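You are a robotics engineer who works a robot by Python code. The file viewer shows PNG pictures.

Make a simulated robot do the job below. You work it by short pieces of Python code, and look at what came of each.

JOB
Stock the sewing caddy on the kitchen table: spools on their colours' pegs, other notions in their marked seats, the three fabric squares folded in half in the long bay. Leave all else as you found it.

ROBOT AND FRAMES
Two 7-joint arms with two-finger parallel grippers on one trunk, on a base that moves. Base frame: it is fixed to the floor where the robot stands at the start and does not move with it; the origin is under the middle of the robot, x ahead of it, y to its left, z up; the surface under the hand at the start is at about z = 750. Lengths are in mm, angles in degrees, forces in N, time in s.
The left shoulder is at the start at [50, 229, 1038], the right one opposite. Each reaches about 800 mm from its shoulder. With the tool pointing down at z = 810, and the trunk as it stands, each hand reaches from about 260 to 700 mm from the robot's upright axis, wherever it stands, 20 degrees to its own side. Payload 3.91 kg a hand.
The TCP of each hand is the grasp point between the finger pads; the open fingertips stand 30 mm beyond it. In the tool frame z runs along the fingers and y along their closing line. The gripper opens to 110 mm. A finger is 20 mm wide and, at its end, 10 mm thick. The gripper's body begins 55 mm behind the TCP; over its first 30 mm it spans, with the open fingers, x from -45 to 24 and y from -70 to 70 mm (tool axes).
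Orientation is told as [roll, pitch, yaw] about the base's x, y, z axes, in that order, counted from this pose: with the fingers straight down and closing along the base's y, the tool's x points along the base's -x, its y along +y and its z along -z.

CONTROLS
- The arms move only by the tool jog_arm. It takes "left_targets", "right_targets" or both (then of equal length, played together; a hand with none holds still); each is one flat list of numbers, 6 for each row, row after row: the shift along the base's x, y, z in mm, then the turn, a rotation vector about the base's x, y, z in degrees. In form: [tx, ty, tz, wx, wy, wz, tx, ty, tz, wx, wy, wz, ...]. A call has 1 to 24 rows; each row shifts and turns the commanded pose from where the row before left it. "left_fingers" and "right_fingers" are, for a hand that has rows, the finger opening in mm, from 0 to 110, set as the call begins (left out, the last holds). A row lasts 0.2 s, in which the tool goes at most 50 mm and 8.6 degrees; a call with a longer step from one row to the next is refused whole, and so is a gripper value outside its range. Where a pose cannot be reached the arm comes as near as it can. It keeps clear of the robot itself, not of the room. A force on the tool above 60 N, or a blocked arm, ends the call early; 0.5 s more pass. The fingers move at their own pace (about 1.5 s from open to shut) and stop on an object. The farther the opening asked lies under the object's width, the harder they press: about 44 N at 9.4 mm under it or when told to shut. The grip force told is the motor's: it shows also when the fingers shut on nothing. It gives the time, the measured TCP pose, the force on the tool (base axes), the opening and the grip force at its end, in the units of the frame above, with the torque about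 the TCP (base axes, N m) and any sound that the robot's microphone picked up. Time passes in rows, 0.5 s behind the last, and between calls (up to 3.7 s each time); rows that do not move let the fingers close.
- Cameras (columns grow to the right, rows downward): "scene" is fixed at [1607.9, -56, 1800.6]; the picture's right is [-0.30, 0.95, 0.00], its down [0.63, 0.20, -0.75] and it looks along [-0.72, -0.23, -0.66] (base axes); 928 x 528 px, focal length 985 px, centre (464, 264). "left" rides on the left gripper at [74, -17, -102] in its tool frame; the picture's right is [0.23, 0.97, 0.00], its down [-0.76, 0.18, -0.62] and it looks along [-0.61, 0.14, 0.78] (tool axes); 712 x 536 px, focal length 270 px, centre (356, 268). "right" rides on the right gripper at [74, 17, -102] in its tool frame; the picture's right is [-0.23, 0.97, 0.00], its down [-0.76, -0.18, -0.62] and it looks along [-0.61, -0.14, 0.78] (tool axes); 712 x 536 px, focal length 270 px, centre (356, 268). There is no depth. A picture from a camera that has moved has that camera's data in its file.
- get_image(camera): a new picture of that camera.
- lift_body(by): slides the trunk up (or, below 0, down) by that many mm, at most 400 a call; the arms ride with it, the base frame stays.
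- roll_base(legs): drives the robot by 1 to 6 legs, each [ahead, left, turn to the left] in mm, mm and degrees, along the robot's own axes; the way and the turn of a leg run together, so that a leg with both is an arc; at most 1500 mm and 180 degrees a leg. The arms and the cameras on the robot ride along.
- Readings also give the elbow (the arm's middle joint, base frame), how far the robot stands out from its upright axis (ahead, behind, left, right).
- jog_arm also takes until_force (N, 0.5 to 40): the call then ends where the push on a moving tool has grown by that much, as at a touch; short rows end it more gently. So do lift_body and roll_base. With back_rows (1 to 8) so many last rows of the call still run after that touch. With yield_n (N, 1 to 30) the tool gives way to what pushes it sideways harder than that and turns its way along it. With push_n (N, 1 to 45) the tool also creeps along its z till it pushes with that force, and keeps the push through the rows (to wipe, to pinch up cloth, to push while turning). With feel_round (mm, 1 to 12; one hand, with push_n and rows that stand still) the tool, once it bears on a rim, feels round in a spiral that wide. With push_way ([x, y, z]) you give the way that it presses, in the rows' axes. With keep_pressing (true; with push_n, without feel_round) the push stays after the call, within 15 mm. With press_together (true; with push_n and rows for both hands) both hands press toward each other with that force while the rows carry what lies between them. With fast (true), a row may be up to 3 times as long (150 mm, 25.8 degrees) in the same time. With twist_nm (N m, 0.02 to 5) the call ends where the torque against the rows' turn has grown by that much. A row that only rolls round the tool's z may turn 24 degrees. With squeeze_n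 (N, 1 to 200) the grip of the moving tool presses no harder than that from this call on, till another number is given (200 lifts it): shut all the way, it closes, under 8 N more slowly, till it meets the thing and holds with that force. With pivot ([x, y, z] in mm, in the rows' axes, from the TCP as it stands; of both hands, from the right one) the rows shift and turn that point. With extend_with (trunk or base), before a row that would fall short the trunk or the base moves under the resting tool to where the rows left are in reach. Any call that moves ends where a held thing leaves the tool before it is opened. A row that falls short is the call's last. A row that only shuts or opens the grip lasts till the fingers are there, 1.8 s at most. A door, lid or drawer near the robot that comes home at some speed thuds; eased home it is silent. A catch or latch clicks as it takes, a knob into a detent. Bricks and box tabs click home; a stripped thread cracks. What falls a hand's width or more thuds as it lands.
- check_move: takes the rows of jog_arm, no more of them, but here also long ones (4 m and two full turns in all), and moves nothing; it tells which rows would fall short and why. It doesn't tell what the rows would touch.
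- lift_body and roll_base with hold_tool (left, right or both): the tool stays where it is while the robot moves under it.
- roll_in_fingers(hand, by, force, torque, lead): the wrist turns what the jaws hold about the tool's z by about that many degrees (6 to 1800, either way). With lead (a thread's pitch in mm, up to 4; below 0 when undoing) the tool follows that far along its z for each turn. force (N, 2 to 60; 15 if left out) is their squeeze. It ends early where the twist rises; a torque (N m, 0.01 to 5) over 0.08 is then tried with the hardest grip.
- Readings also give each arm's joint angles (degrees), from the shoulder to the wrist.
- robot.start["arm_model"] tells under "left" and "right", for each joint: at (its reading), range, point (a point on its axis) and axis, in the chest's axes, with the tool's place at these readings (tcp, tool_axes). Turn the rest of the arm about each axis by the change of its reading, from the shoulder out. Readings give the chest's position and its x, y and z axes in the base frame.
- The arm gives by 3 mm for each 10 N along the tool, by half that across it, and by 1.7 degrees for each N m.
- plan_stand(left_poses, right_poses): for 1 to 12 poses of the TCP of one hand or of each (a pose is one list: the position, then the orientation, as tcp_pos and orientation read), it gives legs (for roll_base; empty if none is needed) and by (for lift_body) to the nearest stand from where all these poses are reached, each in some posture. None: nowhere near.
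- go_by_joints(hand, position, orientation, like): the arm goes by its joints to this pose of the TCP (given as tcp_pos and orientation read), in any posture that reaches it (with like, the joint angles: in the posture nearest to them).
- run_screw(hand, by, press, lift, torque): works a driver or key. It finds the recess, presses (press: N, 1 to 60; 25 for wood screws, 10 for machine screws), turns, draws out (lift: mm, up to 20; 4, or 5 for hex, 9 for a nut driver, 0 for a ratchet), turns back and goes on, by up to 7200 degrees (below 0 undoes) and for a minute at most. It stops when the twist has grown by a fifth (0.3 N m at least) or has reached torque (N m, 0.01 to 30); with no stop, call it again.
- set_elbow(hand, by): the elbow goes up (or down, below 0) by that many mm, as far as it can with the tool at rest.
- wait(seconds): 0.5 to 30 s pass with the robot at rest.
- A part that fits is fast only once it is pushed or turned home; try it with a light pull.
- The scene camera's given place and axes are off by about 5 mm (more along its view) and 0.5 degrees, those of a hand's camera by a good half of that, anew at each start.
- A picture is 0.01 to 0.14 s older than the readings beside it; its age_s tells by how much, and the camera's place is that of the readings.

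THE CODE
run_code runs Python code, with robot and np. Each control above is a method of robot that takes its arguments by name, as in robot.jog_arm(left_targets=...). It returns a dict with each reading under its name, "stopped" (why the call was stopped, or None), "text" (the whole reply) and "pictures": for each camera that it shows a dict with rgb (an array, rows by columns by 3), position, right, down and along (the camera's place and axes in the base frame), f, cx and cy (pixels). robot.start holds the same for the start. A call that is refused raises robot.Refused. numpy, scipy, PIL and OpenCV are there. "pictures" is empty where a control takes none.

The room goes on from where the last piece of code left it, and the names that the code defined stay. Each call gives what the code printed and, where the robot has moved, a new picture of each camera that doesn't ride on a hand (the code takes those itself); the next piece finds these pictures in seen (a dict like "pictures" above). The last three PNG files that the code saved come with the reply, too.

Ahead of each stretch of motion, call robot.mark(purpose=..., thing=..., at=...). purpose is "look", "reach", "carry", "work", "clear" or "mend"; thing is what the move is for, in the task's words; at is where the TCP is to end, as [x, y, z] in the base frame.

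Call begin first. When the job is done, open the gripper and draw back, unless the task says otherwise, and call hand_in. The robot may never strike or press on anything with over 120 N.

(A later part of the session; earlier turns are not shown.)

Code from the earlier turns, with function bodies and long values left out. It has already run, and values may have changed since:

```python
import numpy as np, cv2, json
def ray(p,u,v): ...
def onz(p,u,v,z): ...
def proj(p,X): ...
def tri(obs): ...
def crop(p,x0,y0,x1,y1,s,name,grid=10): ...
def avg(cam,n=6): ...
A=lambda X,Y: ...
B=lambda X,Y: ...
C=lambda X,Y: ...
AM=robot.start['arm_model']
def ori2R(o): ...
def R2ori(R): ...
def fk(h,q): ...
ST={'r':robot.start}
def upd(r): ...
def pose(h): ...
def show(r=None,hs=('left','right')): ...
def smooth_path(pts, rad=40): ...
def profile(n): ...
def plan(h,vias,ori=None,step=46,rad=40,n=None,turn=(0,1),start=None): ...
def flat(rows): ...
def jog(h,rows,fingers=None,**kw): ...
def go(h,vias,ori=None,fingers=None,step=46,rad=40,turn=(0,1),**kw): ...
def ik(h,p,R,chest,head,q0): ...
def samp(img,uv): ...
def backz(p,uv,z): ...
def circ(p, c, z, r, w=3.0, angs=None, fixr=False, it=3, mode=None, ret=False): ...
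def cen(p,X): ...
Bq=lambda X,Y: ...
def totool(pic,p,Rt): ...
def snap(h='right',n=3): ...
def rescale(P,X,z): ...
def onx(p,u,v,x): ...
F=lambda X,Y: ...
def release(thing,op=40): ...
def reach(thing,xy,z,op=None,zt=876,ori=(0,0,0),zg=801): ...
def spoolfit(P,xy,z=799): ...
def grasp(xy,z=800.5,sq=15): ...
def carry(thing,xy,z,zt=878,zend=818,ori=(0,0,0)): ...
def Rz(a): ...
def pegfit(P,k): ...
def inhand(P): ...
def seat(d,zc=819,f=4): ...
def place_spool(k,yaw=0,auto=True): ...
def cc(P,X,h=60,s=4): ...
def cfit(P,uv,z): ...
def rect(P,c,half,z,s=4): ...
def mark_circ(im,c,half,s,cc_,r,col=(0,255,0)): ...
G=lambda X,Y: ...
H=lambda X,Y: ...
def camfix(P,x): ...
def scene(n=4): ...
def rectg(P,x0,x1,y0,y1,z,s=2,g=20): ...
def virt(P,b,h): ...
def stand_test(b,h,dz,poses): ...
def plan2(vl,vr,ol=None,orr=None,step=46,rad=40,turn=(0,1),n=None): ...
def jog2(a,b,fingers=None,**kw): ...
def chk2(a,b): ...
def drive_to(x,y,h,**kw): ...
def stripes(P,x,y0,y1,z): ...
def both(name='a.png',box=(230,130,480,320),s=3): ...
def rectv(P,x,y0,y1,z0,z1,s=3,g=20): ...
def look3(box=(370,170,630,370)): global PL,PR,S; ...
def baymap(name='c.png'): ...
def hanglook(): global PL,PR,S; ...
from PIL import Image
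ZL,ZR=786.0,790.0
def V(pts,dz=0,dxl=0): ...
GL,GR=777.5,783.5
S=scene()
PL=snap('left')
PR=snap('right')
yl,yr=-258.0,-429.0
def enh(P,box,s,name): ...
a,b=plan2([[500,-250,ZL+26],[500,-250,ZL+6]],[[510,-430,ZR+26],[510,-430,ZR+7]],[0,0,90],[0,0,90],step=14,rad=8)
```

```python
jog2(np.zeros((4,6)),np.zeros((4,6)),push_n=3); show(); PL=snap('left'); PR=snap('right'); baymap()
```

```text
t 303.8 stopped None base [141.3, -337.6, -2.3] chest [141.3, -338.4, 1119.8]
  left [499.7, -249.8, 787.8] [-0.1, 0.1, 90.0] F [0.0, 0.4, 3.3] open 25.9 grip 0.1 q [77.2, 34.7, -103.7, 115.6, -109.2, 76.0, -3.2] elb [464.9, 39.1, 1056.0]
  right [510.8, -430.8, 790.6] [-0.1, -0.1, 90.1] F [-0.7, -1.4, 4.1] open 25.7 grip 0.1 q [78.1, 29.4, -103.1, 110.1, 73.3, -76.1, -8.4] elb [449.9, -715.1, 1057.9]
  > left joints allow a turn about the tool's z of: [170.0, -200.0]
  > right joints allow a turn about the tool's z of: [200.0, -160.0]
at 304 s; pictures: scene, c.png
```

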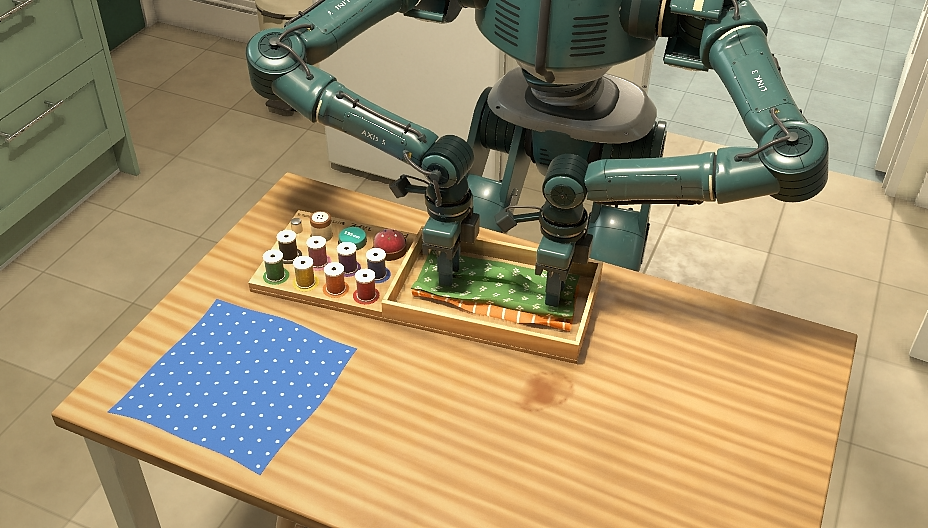

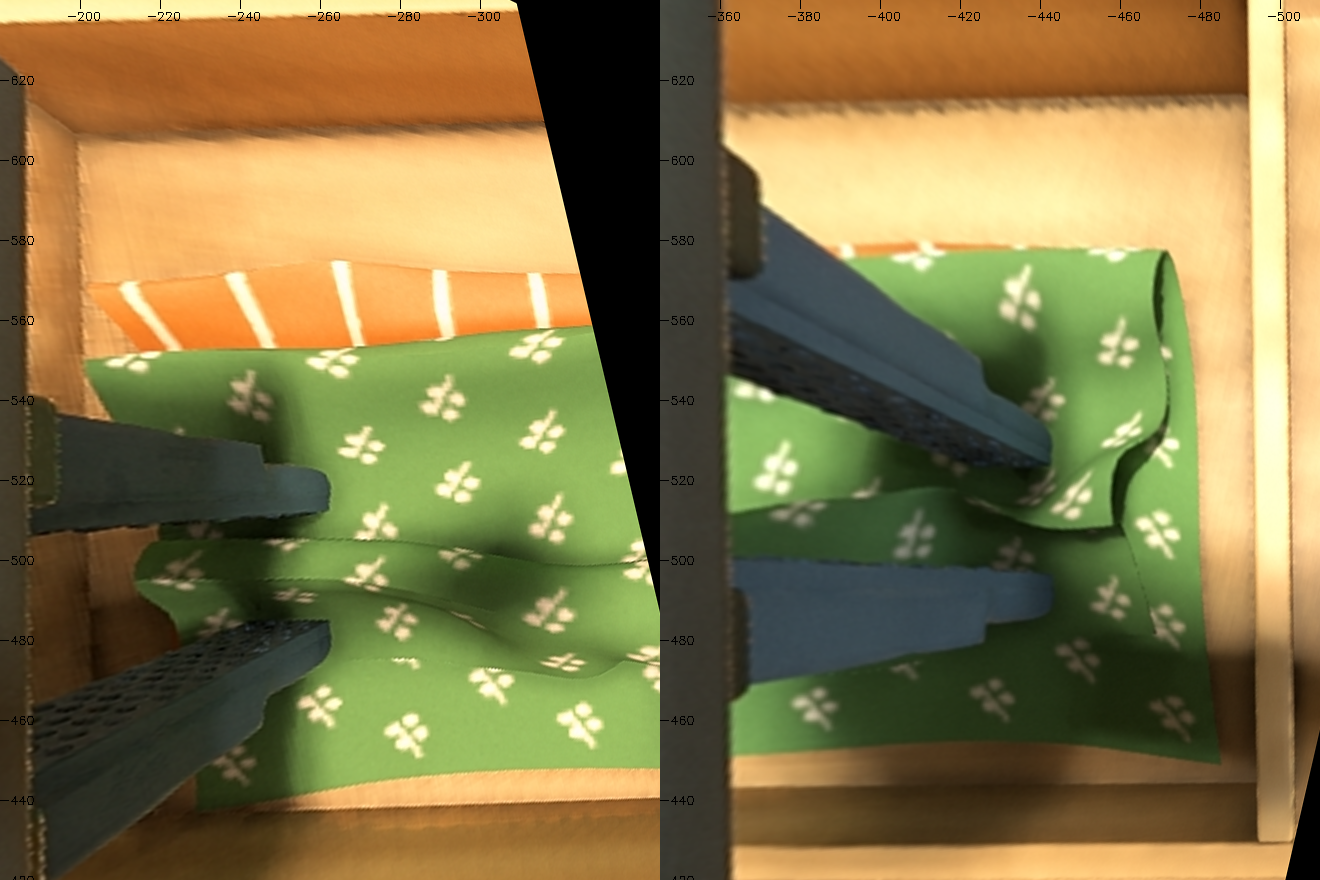

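```python
a=np.array([[-9,0,0.6],[-4,0,0],[0,0,0]],float); a=np.hstack([a,np.zeros((len(a),3))])
jog2(a,a,fingers=52); show(); look3(); baymap()
```

```text
t 304.8 stopped None base [141.3, -337.6, -2.3] chest [141.6, -338.4, 1119.7]
  left [486.8, -249.8, 787.9] [-0.1, 0.1, 90.0] F [0.1, 0.5, 0.8] open 52.1 grip 0.4 q [76.8, 35.0, -104.1, 118.2, -110.4, 76.5, -0.8] elb [462.9, 40.0, 1054.0]
  right [497.6, -431.0, 790.2] [-0.1, -0.1, 90.1] F [-0.1, -0.5, 0.2] open 51.6 grip 0.1 q [77.8, 30.0, -103.4, 112.8, 72.2, -76.5, -6.1] elb [448.0, -718.1, 1056.1]
  > left joints allow a turn about the tool's z of: [180.0, -180.0]
  > right joints allow a turn about the tool's z of: [200.0, -170.0]
at 305 s; pictures: scene, a.png, b.png, c.png
```

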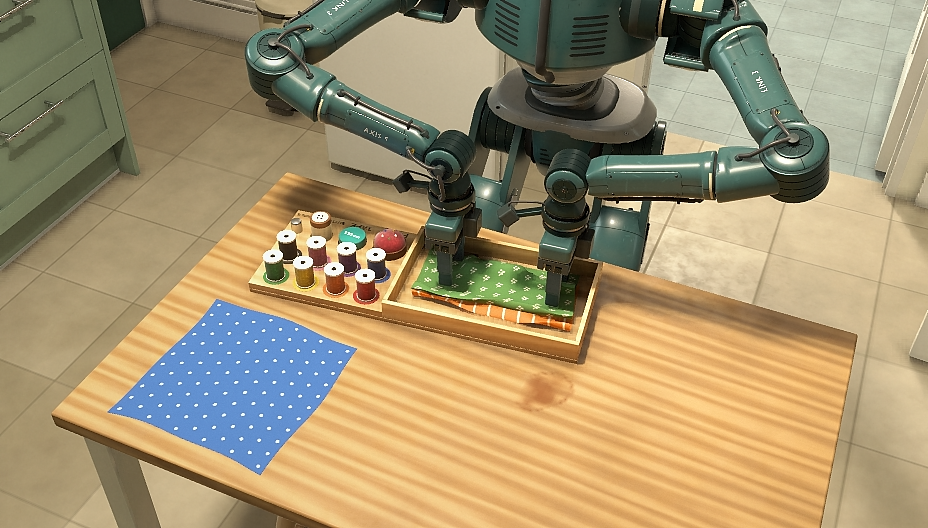

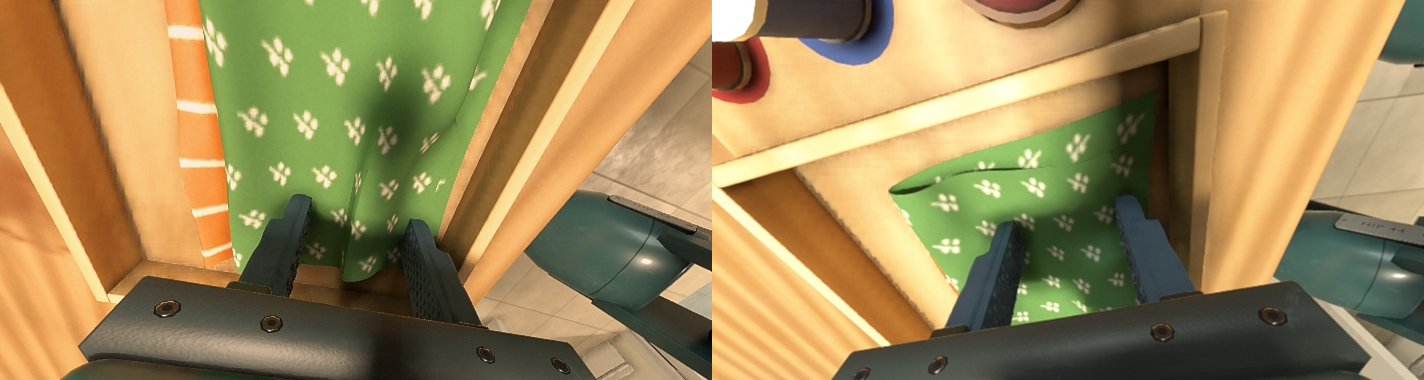

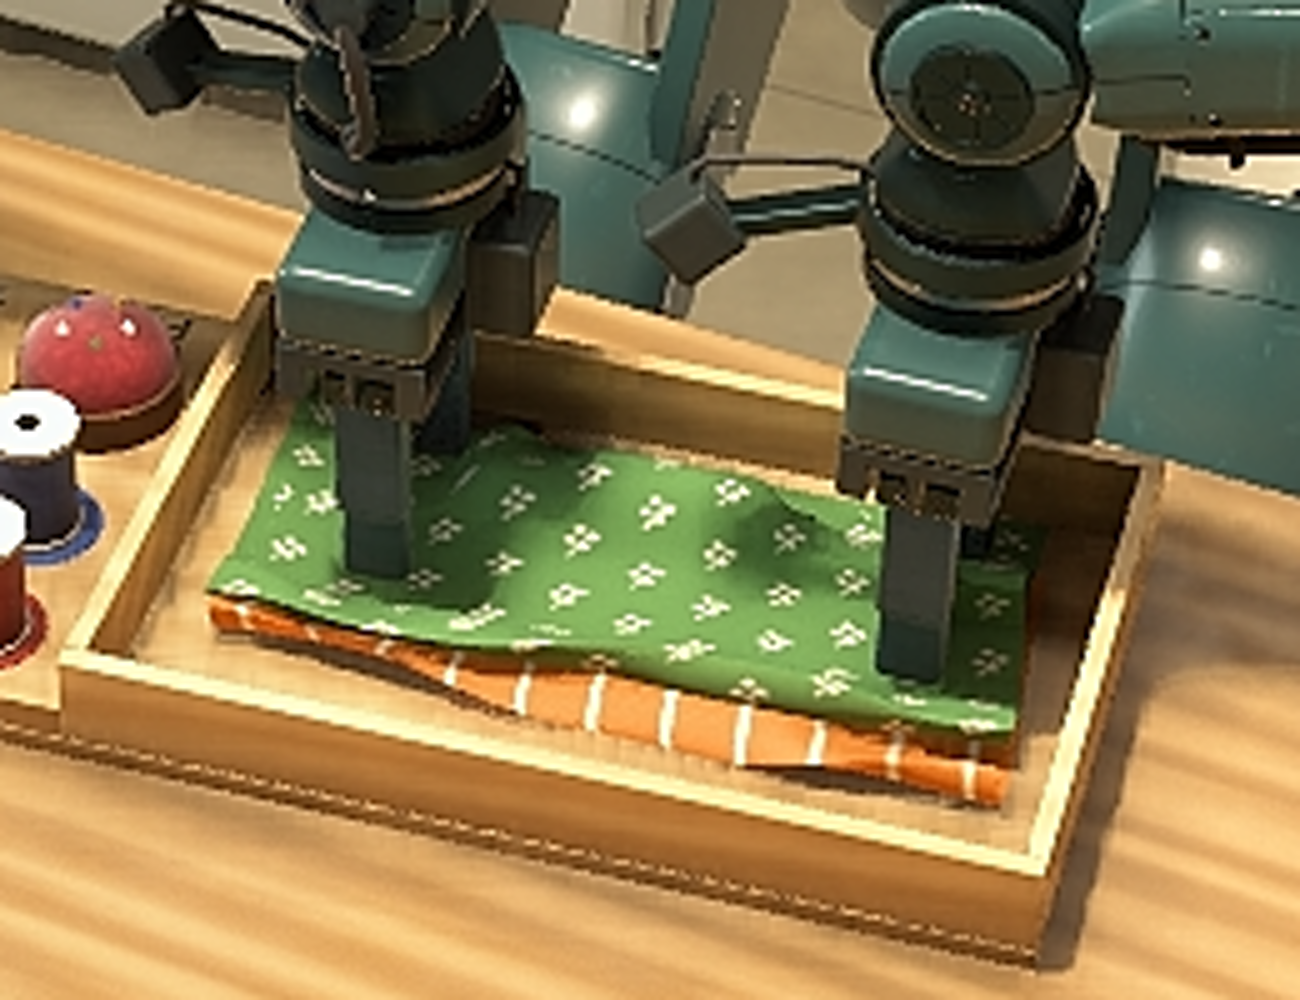

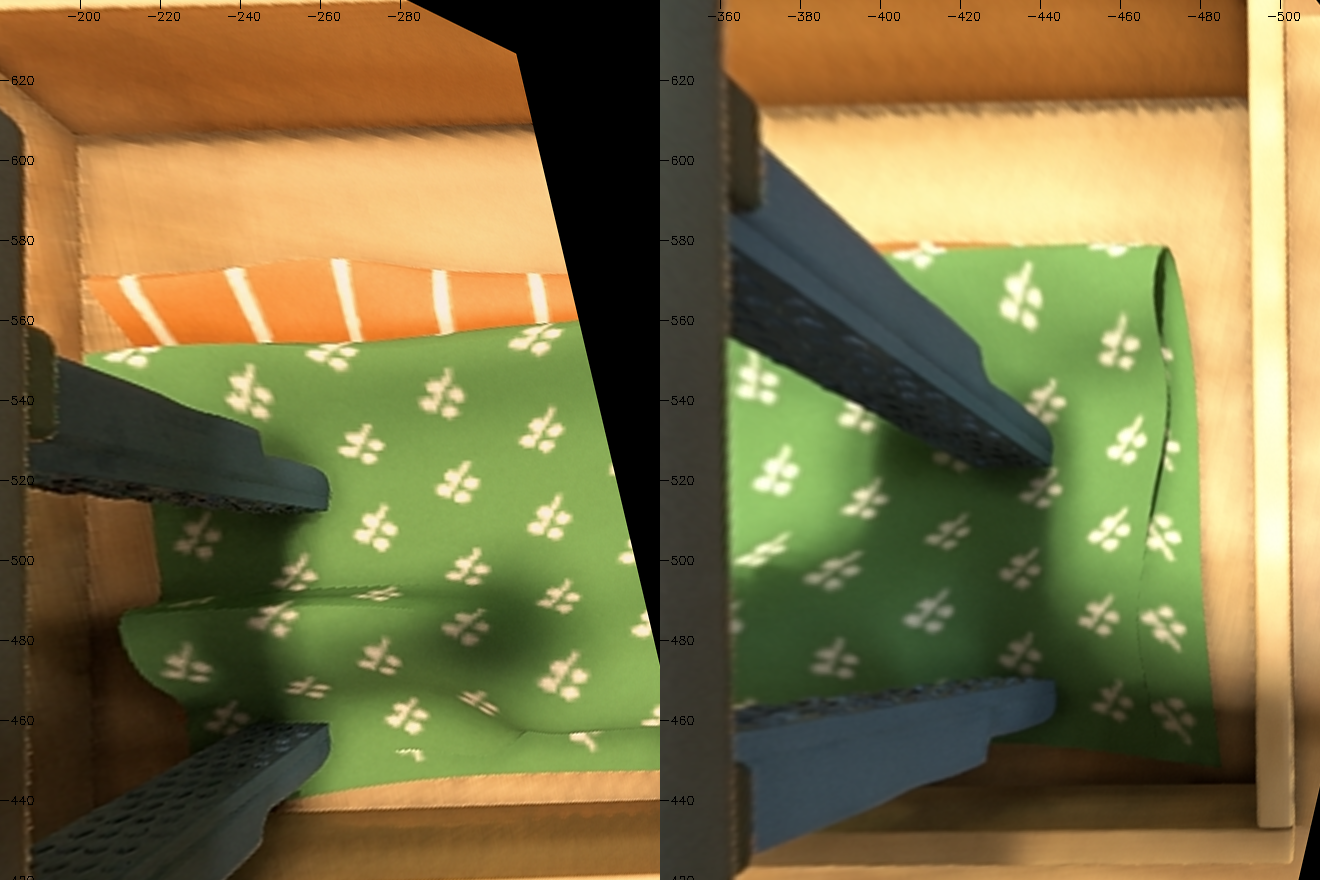

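```python
robot.mark(purpose='clear',thing='green fabric square',at=[498,-431,ZR+50])
a=np.array([[0,0,5],[0,0,13],[0,0,18],[0,0,12]],float); a=np.hstack([a,np.zeros((len(a),3))])
jog2(a,a); show(); look3(); baymap()
```

```text
t 306.0 stopped None base [141.3, -337.6, -2.3] chest [141.7, -338.4, 1119.7]
  left [487.0, -250.0, 835.5] [-0.1, 0.2, 90.0] F [-0.3, 0.4, 0.1] open 52.1 grip 0.0 q [81.4, 36.3, -100.0, 121.9, -104.1, 80.9, -0.5] elb [465.1, 46.0, 1076.9]
  right [497.2, -430.4, 838.4] [0.0, -0.1, 90.0] F [-0.3, -0.8, -0.3] open 51.6 grip 0.1 q [82.1, 31.2, -99.4, 116.4, 77.8, -81.0, -5.5] elb [448.9, -723.0, 1078.9]
  > left joints allow a turn about the tool's z of: [170.0, -180.0]
  > right joints allow a turn about the tool's z of: [180.0, -160.0]
at 306 s; pictures: scene, a.png, b.png, c.png
```

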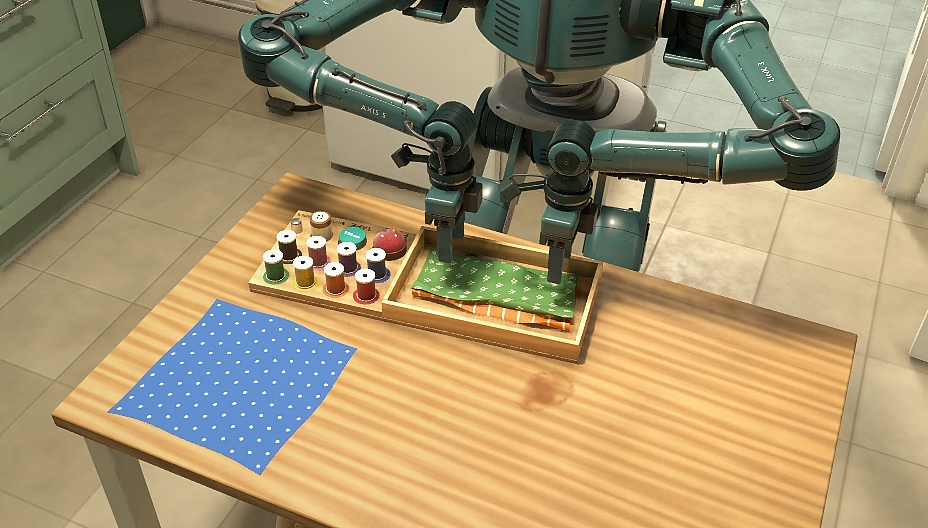

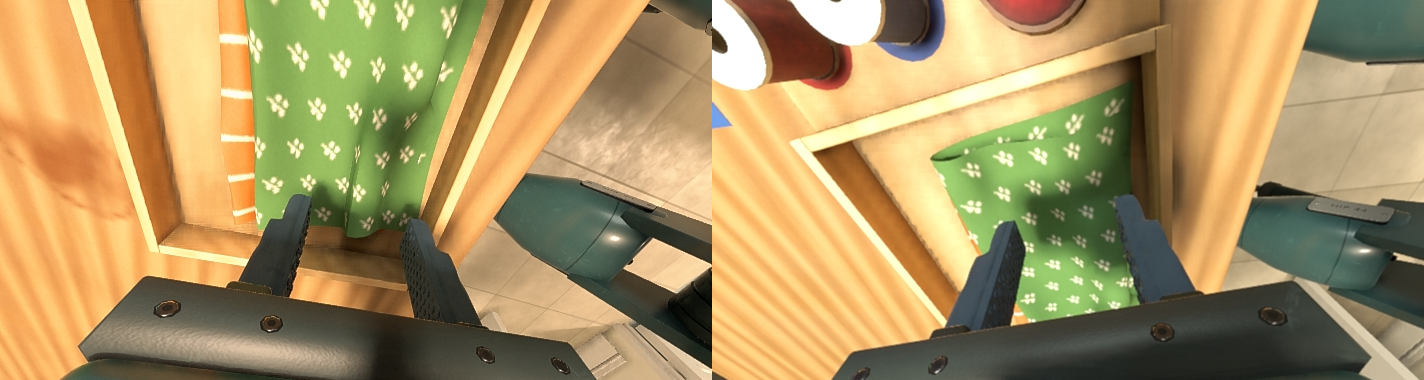

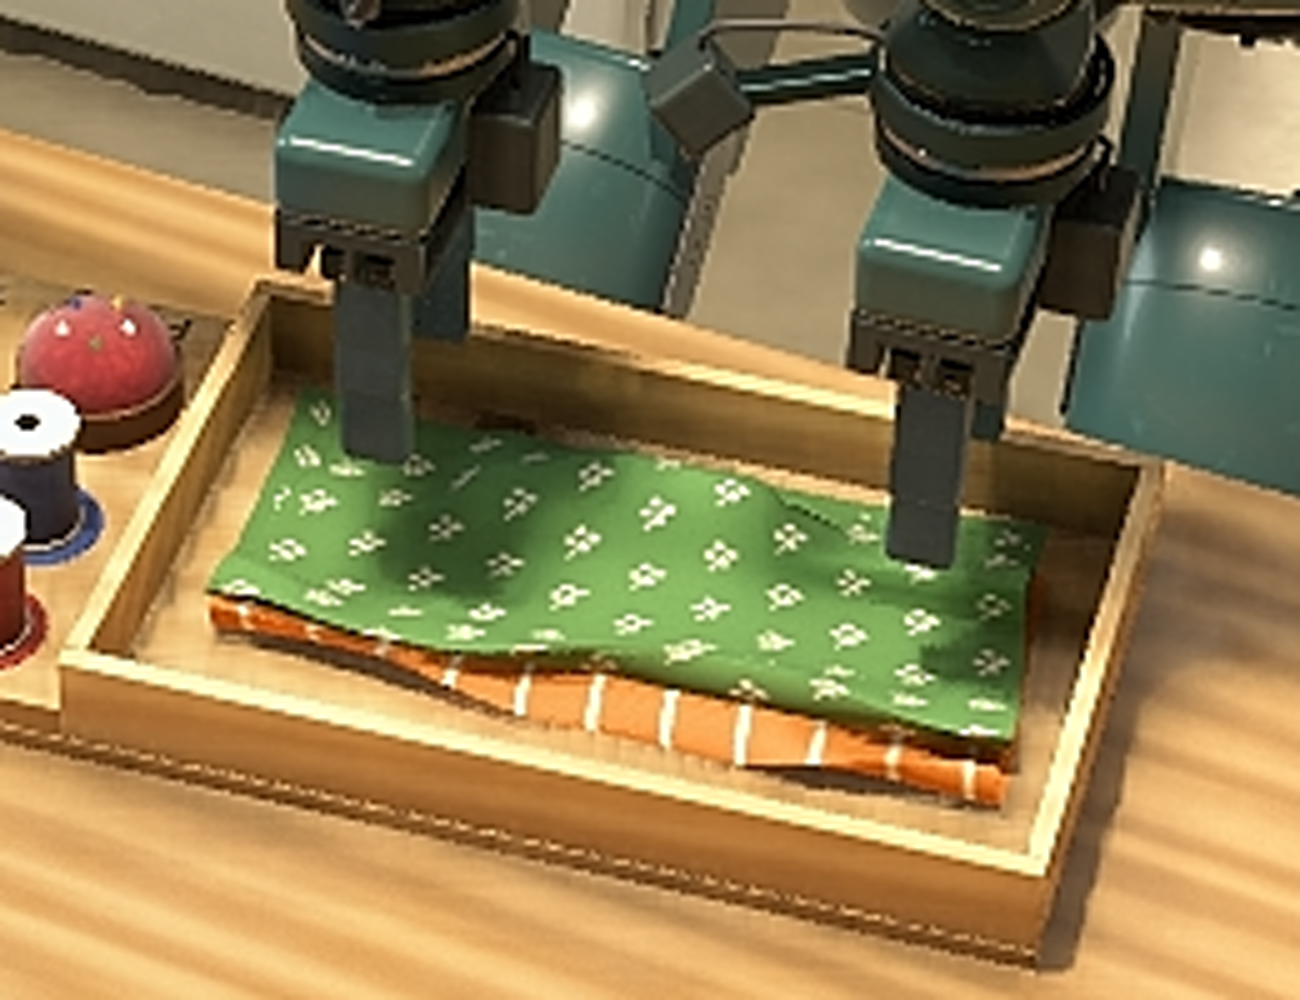

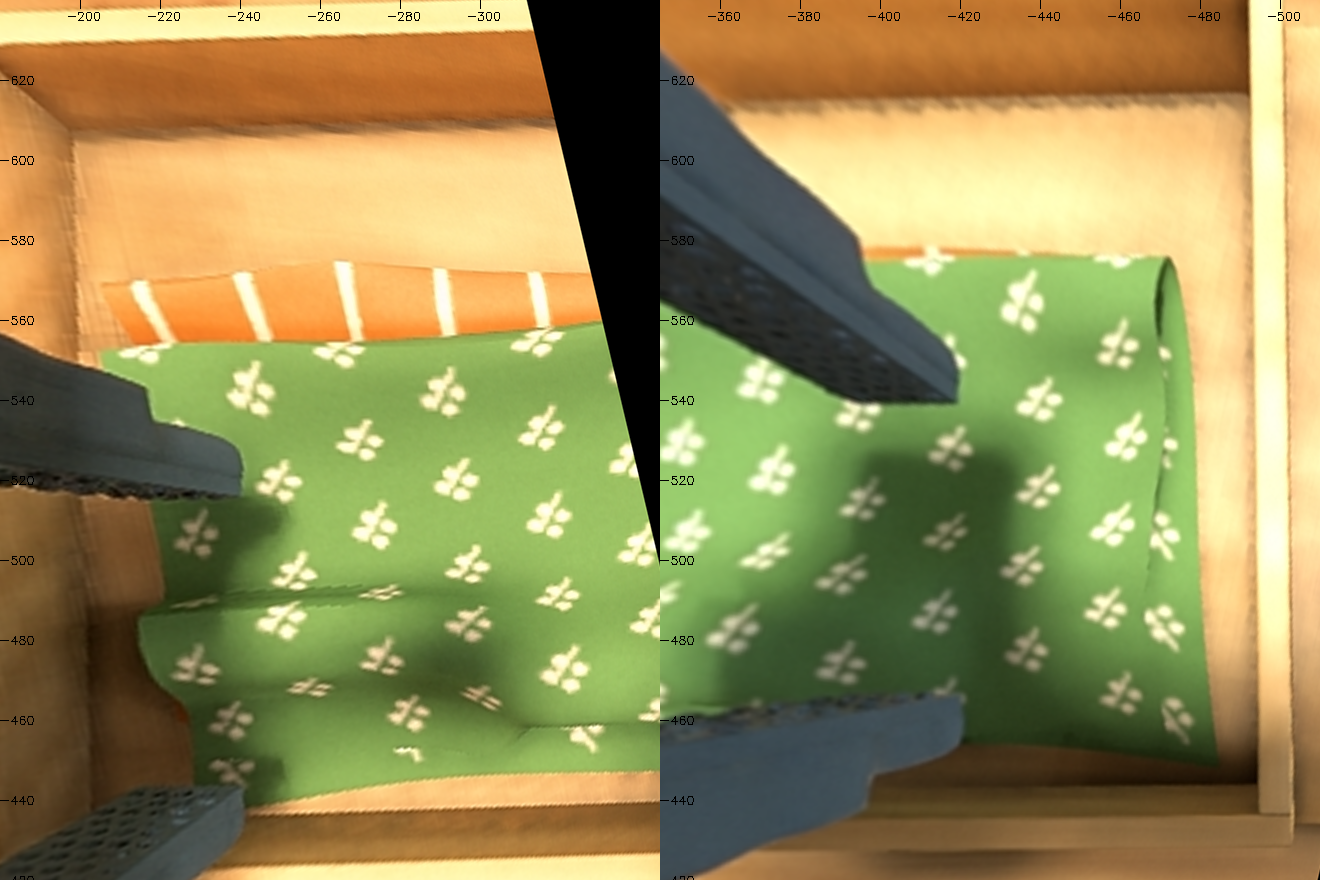

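```python
LP=[[716,-539,778,0,0,82],[690,-520,1055,0,0,85],[409,-258,985,0,0,90],[599,-258,888,0,0,90],[505,-258,788,0,0,90]]
RP=[[699,-724,784,0,0,82],[675,-700,1060,0,0,85],[409,-432,985,0,0,90],[599,-432,892,0,0,90],[505,-432,791,0,0,90]]
print(robot.plan_stand(left_poses=LP,right_poses=RP)['text'])
print(robot.plan_stand(left_poses=LP[:2],right_poses=RP[:2])['text'])
S=scene(); Image.fromarray(rectg(S,600,980,-840,-460,756,3)).save('a.png')
```

```text
legs: None
by: None
legs: None
by: None
at 306 s; pictures: scene, a.png
```

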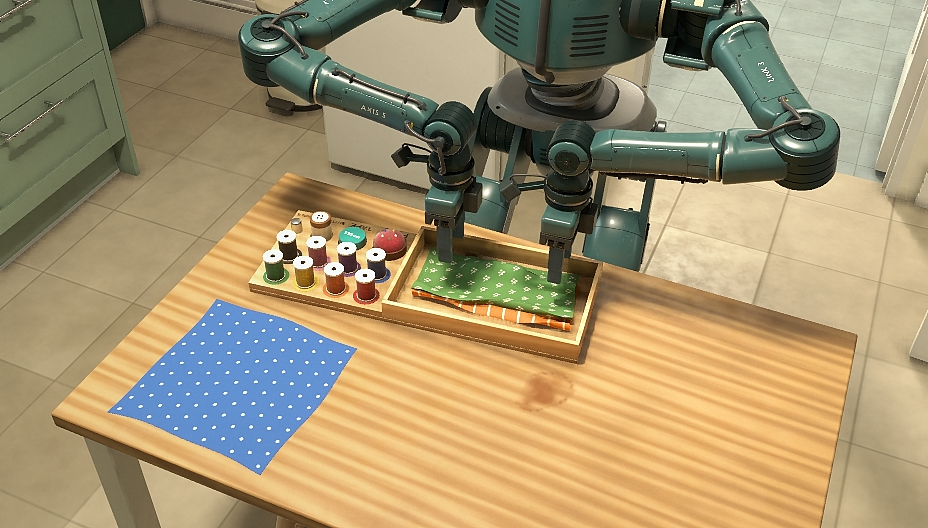

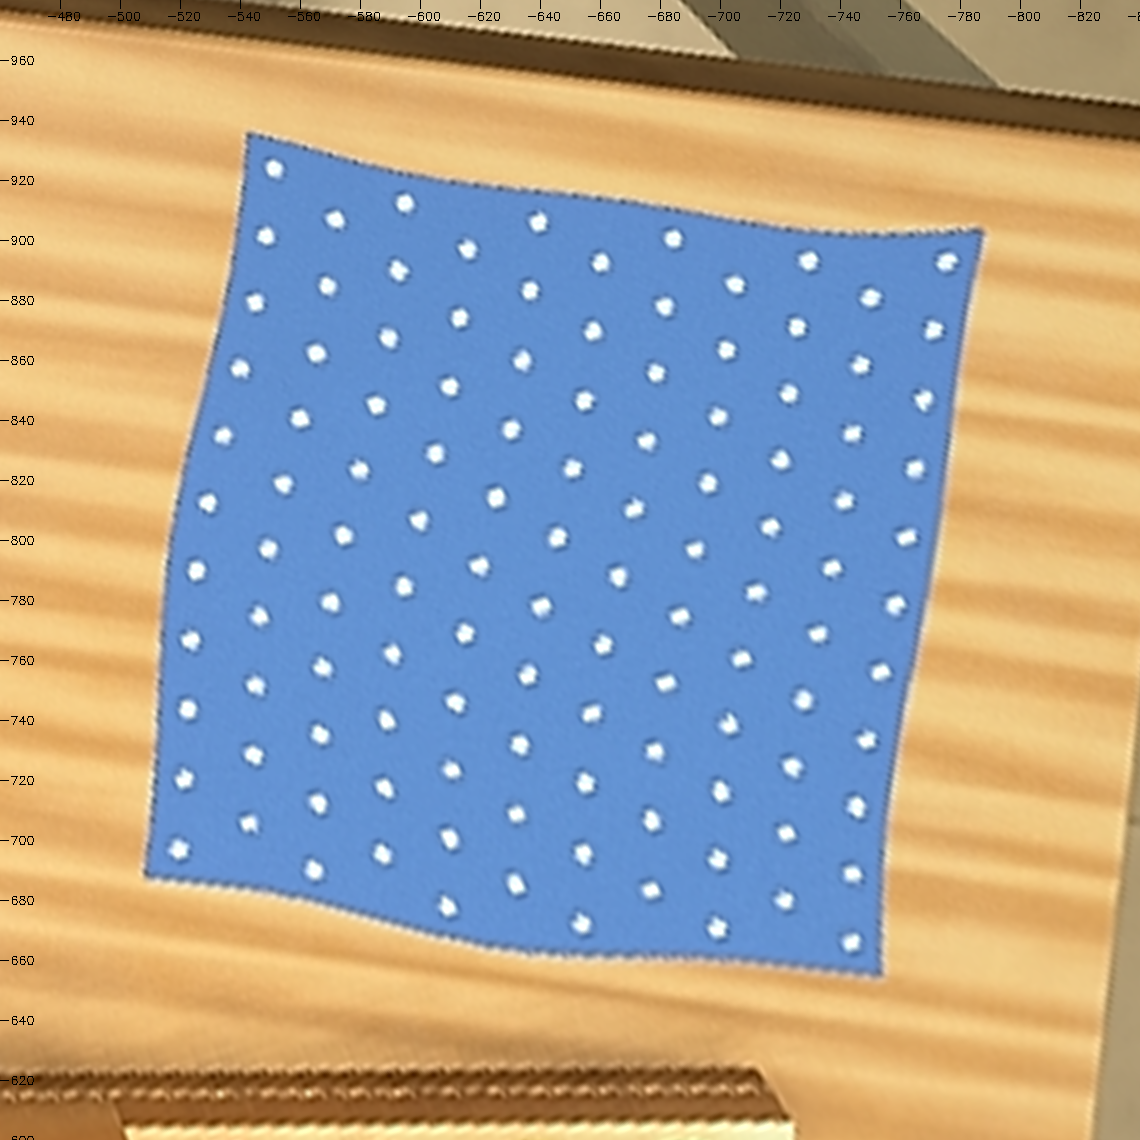

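```python
def test2(b,h,dz,LP,RP):
    ch=np.array([*b,1039+dz]); out=[]
    for hnd,PP in (('left',LP),('right',RP)):
        q=np.array(ST['r'][hnd+'_joint angles'],float)
        for p in PP:
            q1,e,el=ik(hnd,p[:3],ori2R(p[3:]),ch,h,q); out.append((hnd,p[:3],q1.round(),round(e,1),el.round()))
    return out
print(AM['left']['range'],AM['right']['range'])
LP=[[716,-539,778,0,0,82],[670,-500,1055,0,0,85],[409,-258,985,0,0,90],[599,-258,888,0,0,90],[505,-258,788,0,0,90]]
RP=[[699,-724,784,0,0,82],[655,-680,1060,0,0,85],[409,-432,985,0,0,90],[599,-432,892,0,0,90],[505,-432,791,0,0,90]]
for b,h,dz in [((130,-430),-14,81),((128,-480),-8,81),((125,-520),-4,81),((122,-560),-4,81),((128,-480),-8,40)]:
    print(b,h,dz)
    for o in test2(b,h,dz,LP,RP): print('   ',*o)
```

```text
[[-66.0, 170.0], [-23.0, 147.0], [-147.0, 147.0], [2.0, 144.0], [-164.0, 164.0], [-115.0, 115.0], [-172.0, 172.0]] [[-66.0, 170.0], [-23.0, 147.0], [-147.0, 147.0], [2.0, 144.0], [-164.0, 164.0], [-115.0, 115.0], [-172.0, 172.0]]
(130, -430) -14 81
    left [716, -539, 778] [ 75.  -3. -93.  32. -96.  76. -48.] 0.1 [ 514. -328. 1041.]
    left [670, -500, 1055] [101.  14. -84.  66. -84. 102. -28.] 0.0 [ 538. -238. 1179.]
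    left [409, -258, 985] [ 67.  64. -48. 141. -75. 112.   1.] 46.3 [ 439.    9. 1074.]
    left [599, -258, 888] [ 88.  63. -95. 113. -94.  84. -26.] 0.0 [ 451.    2. 1112.]
    left [505, -258, 788] [  77.   66. -106.  127. -112.   71.  -11.] 0.0 [ 434.   15. 1082.]
    right [699, -724, 784] [ 76.   8. -92.  32.  86. -76. -71.] 0.1 [ 409. -760. 1046.]
    right [655, -680, 1060] [ 101.   18.  -85.   60.   95. -103.  -55.] 0.0 [ 392. -808. 1181.]
    right [409, -432, 985] [ 97.   2. -84. 112.  98. -93.   7.] 0.0 [ 424. -732. 1157.]
    right [599, -432, 892] [ 86.  -7. -92.  67.  87. -87. -30.] 0.0 [ 432. -682. 1098.]
    right [505, -432, 791] [  76.   -1. -101.   88.   76.  -79.  -13.] 0.0 [ 420. -714. 1042.]
(128, -480) -8 81
    left [716, -539, 778] [ 75.  -5. -93.  32. -96.  76. -53.] 0.1 [ 497. -346. 1041.]
    left [670, -500, 1055] [101.  13. -84.  66. -84. 102. -33.] 0.0 [ 514. -251. 1179.]
    left [409, -258, 985] [ 65.  72. -47. 141. -77. 108. -14.] 29.4 [ 353.   13. 1086.]
    left [599, -258, 888] [ 88.  61. -95. 108. -93.  84. -35.] 0.0 [ 412.  -25. 1111.]
    left [505, -258, 788] [  78.   67. -106.  123. -109.   70.  -22.] 0.0 [ 383.   -5. 1085.]
    right [699, -724, 784] [ 77.  17. -94.  49.  86. -76. -57.] 0.0 [ 426. -826. 1049.]
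    right [655, -680, 1060] [ 101.   22.  -84.   69.   96. -103.  -45.] 0.0 [ 418. -851. 1180.]
    right [409, -432, 985] [ 97.  -1. -85. 108.  98. -93.  12.] 0.0 [ 454. -729. 1157.]
    right [599, -432, 892] [ 86.  -8. -92.  65.  87. -87. -25.] 0.0 [ 455. -695. 1097.]
    right [505, -432, 791] [  76.   -3. -100.   85.   76.  -80.   -8.] 0.0 [ 446. -721. 1040.]
(125, -520) -4 81
    left [716, -539, 778] [ 75.  -5. -93.  31. -96.  76. -57.] 0.1 [ 483. -363. 1041.]
    left [670, -500, 1055] [101.  13. -84.  65. -84. 102. -38.] 0.0 [ 494. -265. 1179.]
    left [409, -258, 985] [ 86.  81. -71. 141. -77. 100. -25.] 11.5 [ 279.    3. 1122.]
    left [599, -258, 888] [ 88.  59. -94. 103. -93.  84. -42.] 0.0 [ 383.  -51. 1111.]
    left [505, -258, 788] [  79.   67. -105.  118. -107.   70.  -31.] 0.0 [ 345.  -28. 1087.]
    right [699, -724, 784] [ 77.  20. -95.  55.  85. -75. -50.] 0.0 [ 442. -860. 1051.]
    right [655, -680, 1060] [ 101.   23.  -84.   72.   97. -103.  -39.] 0.0 [ 437. -875. 1180.]
    right [409, -432, 985] [ 96.  -5. -85. 103.  97. -93.  15.] 0.0 [ 466. -727. 1156.]
    right [599, -432, 892] [ 86. -10. -91.  61.  87. -87. -23.] 0.0 [ 464. -700. 1097.]
    right [505, -432, 791] [  75.   -6. -100.   81.   77.  -80.   -5.] 0.0 [ 457. -723. 1039.]
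(122, -560) -4 81
    left [716, -539, 778] [ 76.   3. -94.  41. -96.  76. -56.] 0.0 [ 488. -358. 1042.]
    left [670, -500, 1055] [101.  19. -84.  69. -84. 103. -40.] 0.0 [ 486. -272. 1177.]
    left [409, -258, 985] [ 97.  91. -83. 141. -79.  99. -35.] 0.8 [ 224.  -27. 1124.]
    left [599, -258, 888] [ 87.  64. -94. 101. -92.  84. -49.] 0.0 [ 361.  -77. 1112.]
    left [505, -258, 788] [  78.   72. -105.  116. -105.   69.  -39.] 0.0 [ 316.  -54. 1093.]
    right [699, -724, 784] [ 77.  15. -95.  52.  85. -76. -48.] 0.0 [ 448. -871. 1049.]
    right [655, -680, 1060] [ 101.   17.  -84.   68.   97. -103.  -37.] 0.0 [ 446. -885. 1182.]
    right [409, -432, 985] [ 96. -12. -84.  95.  96. -94.  13.] 0.0 [ 458. -728. 1152.]
    right [599, -432, 892] [ 85. -19. -91.  49.  86. -87. -26.] 0.0 [ 449. -692. 1097.]
    right [505, -432, 791] [ 75. -13. -99.  71.  78. -80.  -8.] 0.0 [ 447. -722. 1038.]
(128, -480) -8 40
    left [716, -539, 778] [ 79.  -1. -92.  39. -95.  80. -49.] 0.0 [ 506. -330. 1020.]
    left [670, -500, 1055] [104.  11. -82.  61. -82. 106. -35.] 0.0 [ 510. -261. 1159.]
    left [409, -258, 985] [ 84.  73. -56. 141. -67. 109. -11.] 17.4 [ 354.   15. 1079.]
    left [599, -258, 888] [ 91.  61. -92. 108. -90.  89. -35.] 0.0 [ 411.  -24. 1082.]
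    left [505, -258, 788] [  82.   69. -102.  126. -104.   76.  -23.] 0.0 [ 375.    2. 1056.]
    right [699, -724, 784] [ 81.  19. -93.  53.  87. -80. -56.] 0.0 [ 426. -838. 1029.]
    right [655, -680, 1060] [ 105.   20.  -83.   64.   98. -107.  -47.] 0.0 [ 418. -841. 1159.]
    right [409, -432, 985] [101.  -1. -81. 106. 104. -95.  11.] 0.0 [ 449. -728. 1143.]
    right [599, -432, 892] [ 90.  -8. -89.  66.  89. -91. -25.] 0.0 [ 456. -696. 1078.]
    right [505, -432, 791] [ 80.  -2. -97.  88.  80. -83.  -7.] 0.0 [ 451. -725. 1022.]
at 306 s; pictures: none, as the robot has not moved
```

```python
b1=np.array([127,-465.]); h1=-11.0
bx,by,bh=ST['r']['robot x, y, heading']
def pre(p): 
    d=Rz(bh-h1)@np.array([p[0]-b1[0],p[1]-b1[1],0]); return [bx+d[0],by+d[1],p[2]]
HL=[714,-539,GL+55]; HR=[700,-724,GR+55]
pl,pr=pre(HL),pre(HR); yaw=82+bh-h1; print(pl,pr,yaw)
vl=[[520,-255,878],[670,-305,878],pl]; vr=[[530,-438,884],[680,-490,884],pr]
a,b=plan2(vl,vr,[0,0,yaw],[0,0,yaw],step=44,rad=40)
print(len(a),chk2(a,b))
pa=np.cumsum(a[:,:3],0)+pose('left')[0]; pb=np.cumsum(b[:,:3],0)+pose('right')[0]
print(np.round(np.hstack([pa,pb,np.linalg.norm(pa-pb,axis=1)[:,None]]),1))
for o in test2(b1,h1,81,[[714,-539,776,0,0,82]],[[700,-724,782,0,0,82]]): print(*o)
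```

```text
[np.float64(732.7392122549913), np.float64(-321.9584461387249), 832.5] [np.float64(746.8835495854055), np.float64(-506.94746668179243), 838.5] 90.7
9 every row is in reach
[[ 495.7 -251.3  846.7  505.6 -432.4  850.1  181.3]
 [ 514.8 -254.8  867.2  524.1 -437.   871.9  182.5]
 [ 552.  -265.7  877.8  561.5 -448.9  883.8  183.6]
 [ 590.6 -278.5  878.   600.8 -462.5  884.   184.4]
 [ 629.1 -291.4  878.   640.  -476.1  884.   185.2]
 [ 667.3 -303.6  872.6  679.  -488.9  878.3  185.7]
 [ 702.2 -313.7  854.6  714.9 -498.8  860.2  185.7]
 [ 723.1 -319.4  839.5  736.8 -504.4  845.4  185.6]
 [ 732.7 -322.   832.5  746.9 -506.9  838.5  185.6]]
left [714, -539, 776] [ 75.  -1. -94.  36. -96.  76. -49.] 0.0 [ 508. -332. 1040.]
right [700, -724, 782] [ 76.  11. -93.  40.  86. -76. -64.] 0.0 [ 418. -797. 1046.]
at 306 s; pictures: scene
```

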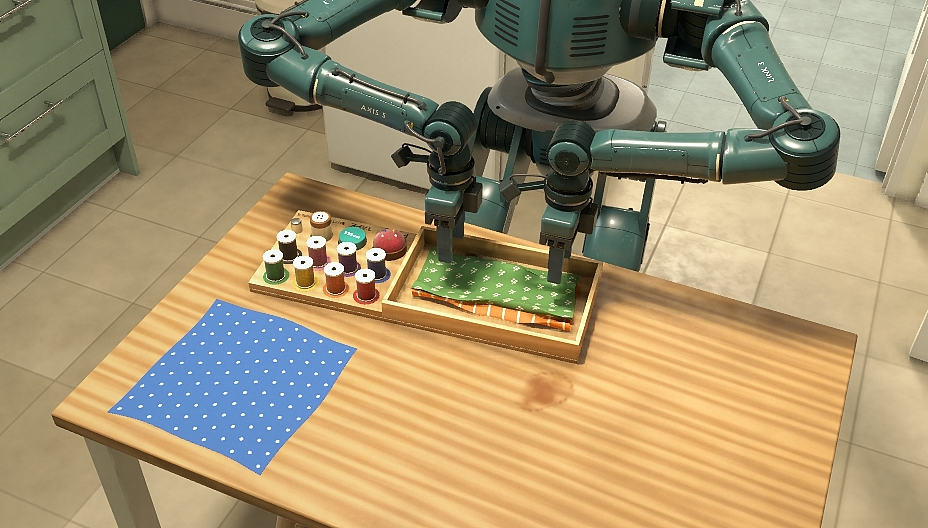

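```python
robot.mark(purpose='reach',thing='blue fabric square',at=[700,-724,GR])
jog2(a,b,fingers=42)
drive_to(b1[0],b1[1],h1); show()
PL=snap('left'); PR=snap('right'); S=scene()
Image.fromarray(np.hstack([rectg(PL,630,790,-620,-470,750,4),rectg(PR,630,790,-800,-650,757,4)])).save('a.png')
```

```text
legs [[0.5501656154174956, -128.32210263059554, -8.7]]
t 310.2 stopped None base [127.4, -467.7, -10.7] chest [127.1, -466.4, 1118.2]
  left [713.8, -539.6, 832.6] [0.0, -0.3, 82.2] F [0.0, 0.3, 0.2] open 42.0 grip 0.0 q [81.5, 2.5, -94.0, 44.1, -93.0, 81.0, -44.7] elb [520.0, -316.1, 1070.8]
  right [700.3, -724.8, 837.8] [0.2, 0.1, 81.8] F [-0.4, -0.8, -0.1] open 41.5 grip 0.1 q [82.5, 14.5, -94.2, 46.7, 88.9, -80.9, -60.2] elb [418.1, -815.0, 1076.8]
at 310 s; pictures: scene, a.png
```

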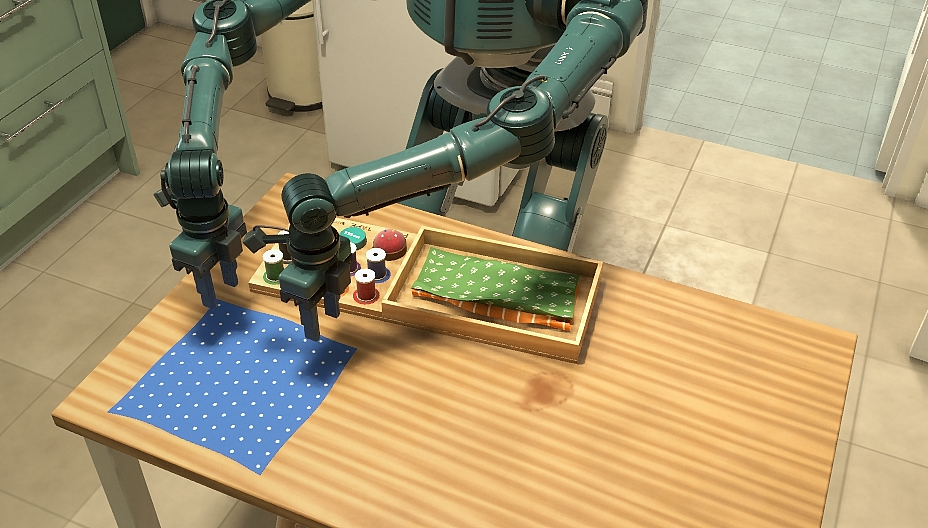

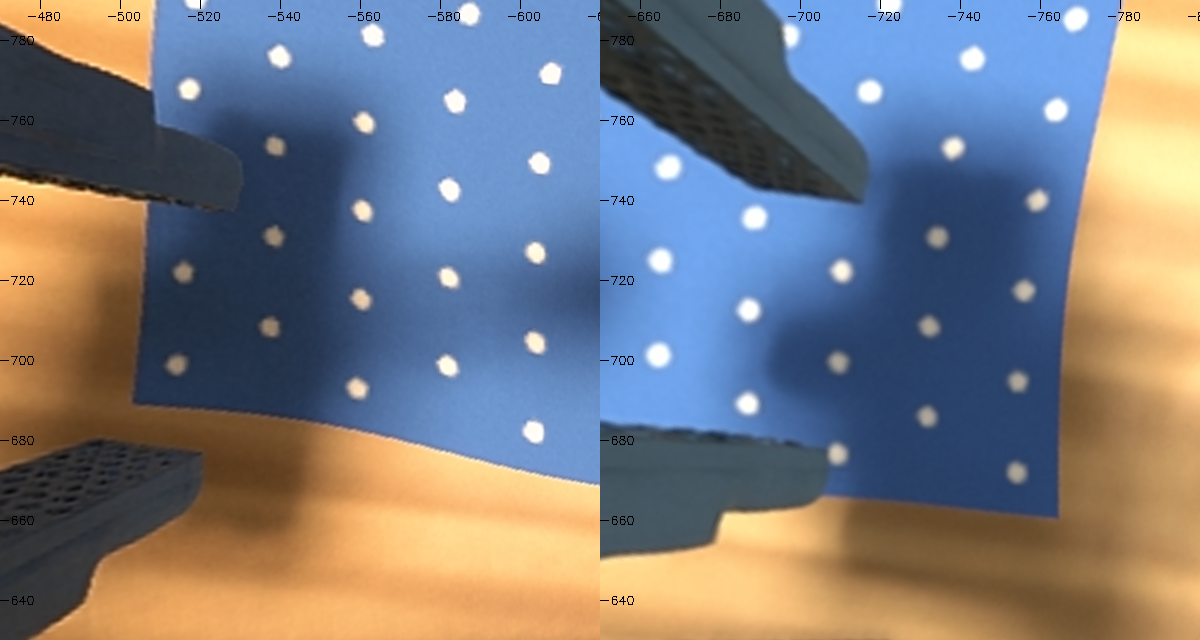

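```python
a,b=plan2([[721.5,-540,GL+3]],[[700.7,-725.3,GR+3]],[0,0,82],[0,0,82],step=24)
print(chk2(a,b))
jog2(a,b)
jog2(np.zeros((5,6)),np.zeros((5,6)),push_n=7)
show()
PL=snap('left'); PR=snap('right')
Image.fromarray(np.hstack([rectg(PL,630,790,-620,-470,750,4),rectg(PR,630,790,-800,-650,757,4)])).save('a.png')
```

```text
every row is in reach
t 312.6 stopped None base [127.3, -468.0, -10.7] chest [125.7, -466.6, 1118.4]
  left [721.3, -540.1, 777.5] [-0.1, 0.2, 82.2] F [-0.5, 0.4, 9.3] open 42.0 grip 0.1 q [75.8, -3.3, -94.8, 30.5, -93.8, 75.8, -52.0] elb [505.1, -345.0, 1041.0]
  right [700.3, -725.9, 784.4] [-0.2, 0.3, 81.9] F [-1.5, -0.9, 5.6] open 41.5 grip 0.0 q [76.9, 11.3, -94.1, 39.9, 86.5, -76.0, -63.3] elb [419.0, -799.1, 1047.0]
  > left joints allow a turn about the tool's z of: [120.0, -220.0]
  > right joints allow a turn about the tool's z of: [230.0, -100.0]
at 313 s; pictures: scene, a.png
```

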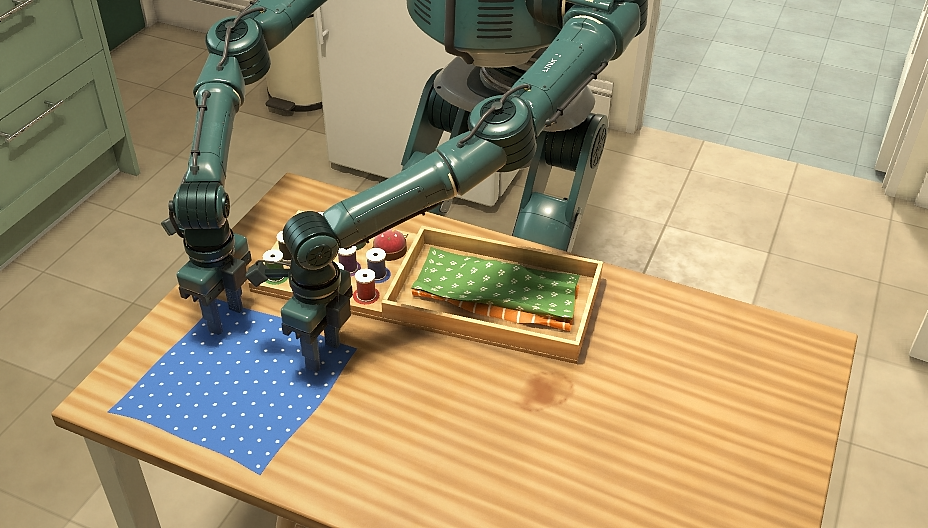

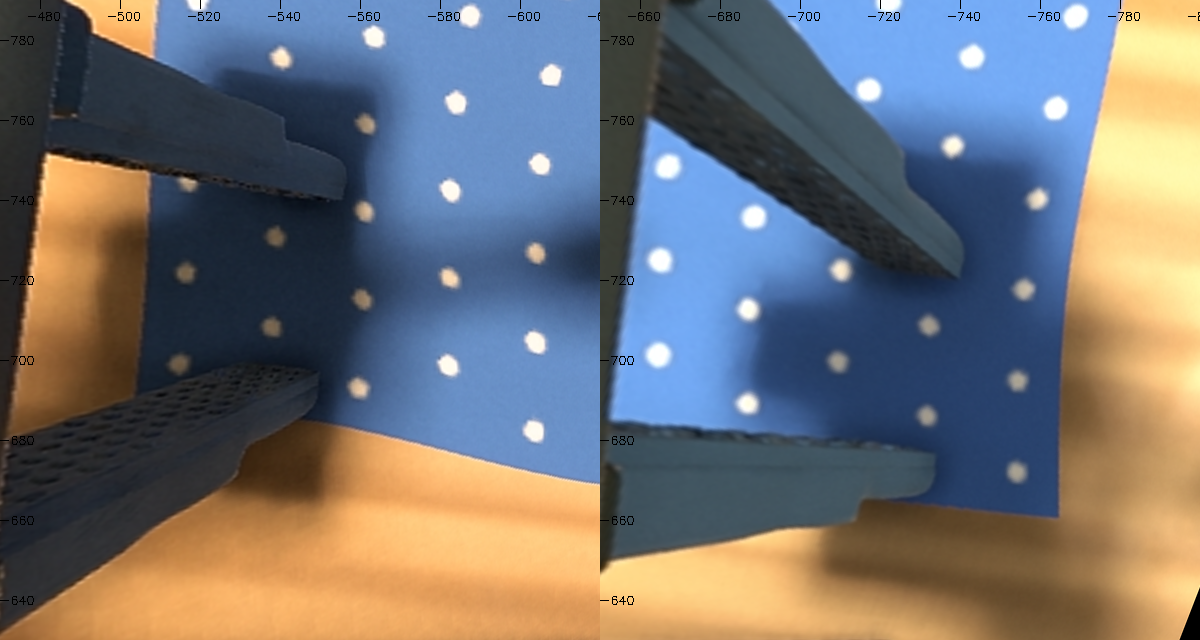

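```python
jog('right',np.zeros((4,6)),fingers=0,push_n=6)
PR0=snap('right')
jog('left',np.zeros((4,6)),fingers=0,push_n=6)
show()
PL=snap('left'); PR=snap('right')
Image.fromarray(np.hstack([rectg(PL,630,790,-620,-470,750,4),rectg(PR,630,790,-800,-650,757,4)])).save('a.png')
Image.fromarray(np.hstack([PL['rgb'][:380],PR['rgb'][:380]])).save('b.png')
```

```text
t 321.0 stopped None base [127.3, -468.0, -10.7] chest [125.9, -466.5, 1118.4]
  left [721.1, -540.4, 777.4] [-0.1, 0.1, 82.1] F [-0.5, 0.3, 4.5] open 1.9 grip 7.5 q [75.9, -3.4, -94.9, 30.5, -93.8, 75.8, -52.0] elb [504.8, -346.3, 1041.0]
  right [700.6, -725.2, 784.3] [-0.2, 0.1, 81.9] F [-2.1, 0.0, 7.0] open 1.9 grip 44.2 q [76.9, 11.3, -93.9, 39.9, 86.4, -76.0, -63.4] elb [419.0, -799.1, 1047.0]
  > left joints allow a turn about the tool's z of: [120.0, -220.0]
at 321 s; pictures: scene, a.png, b.png
```

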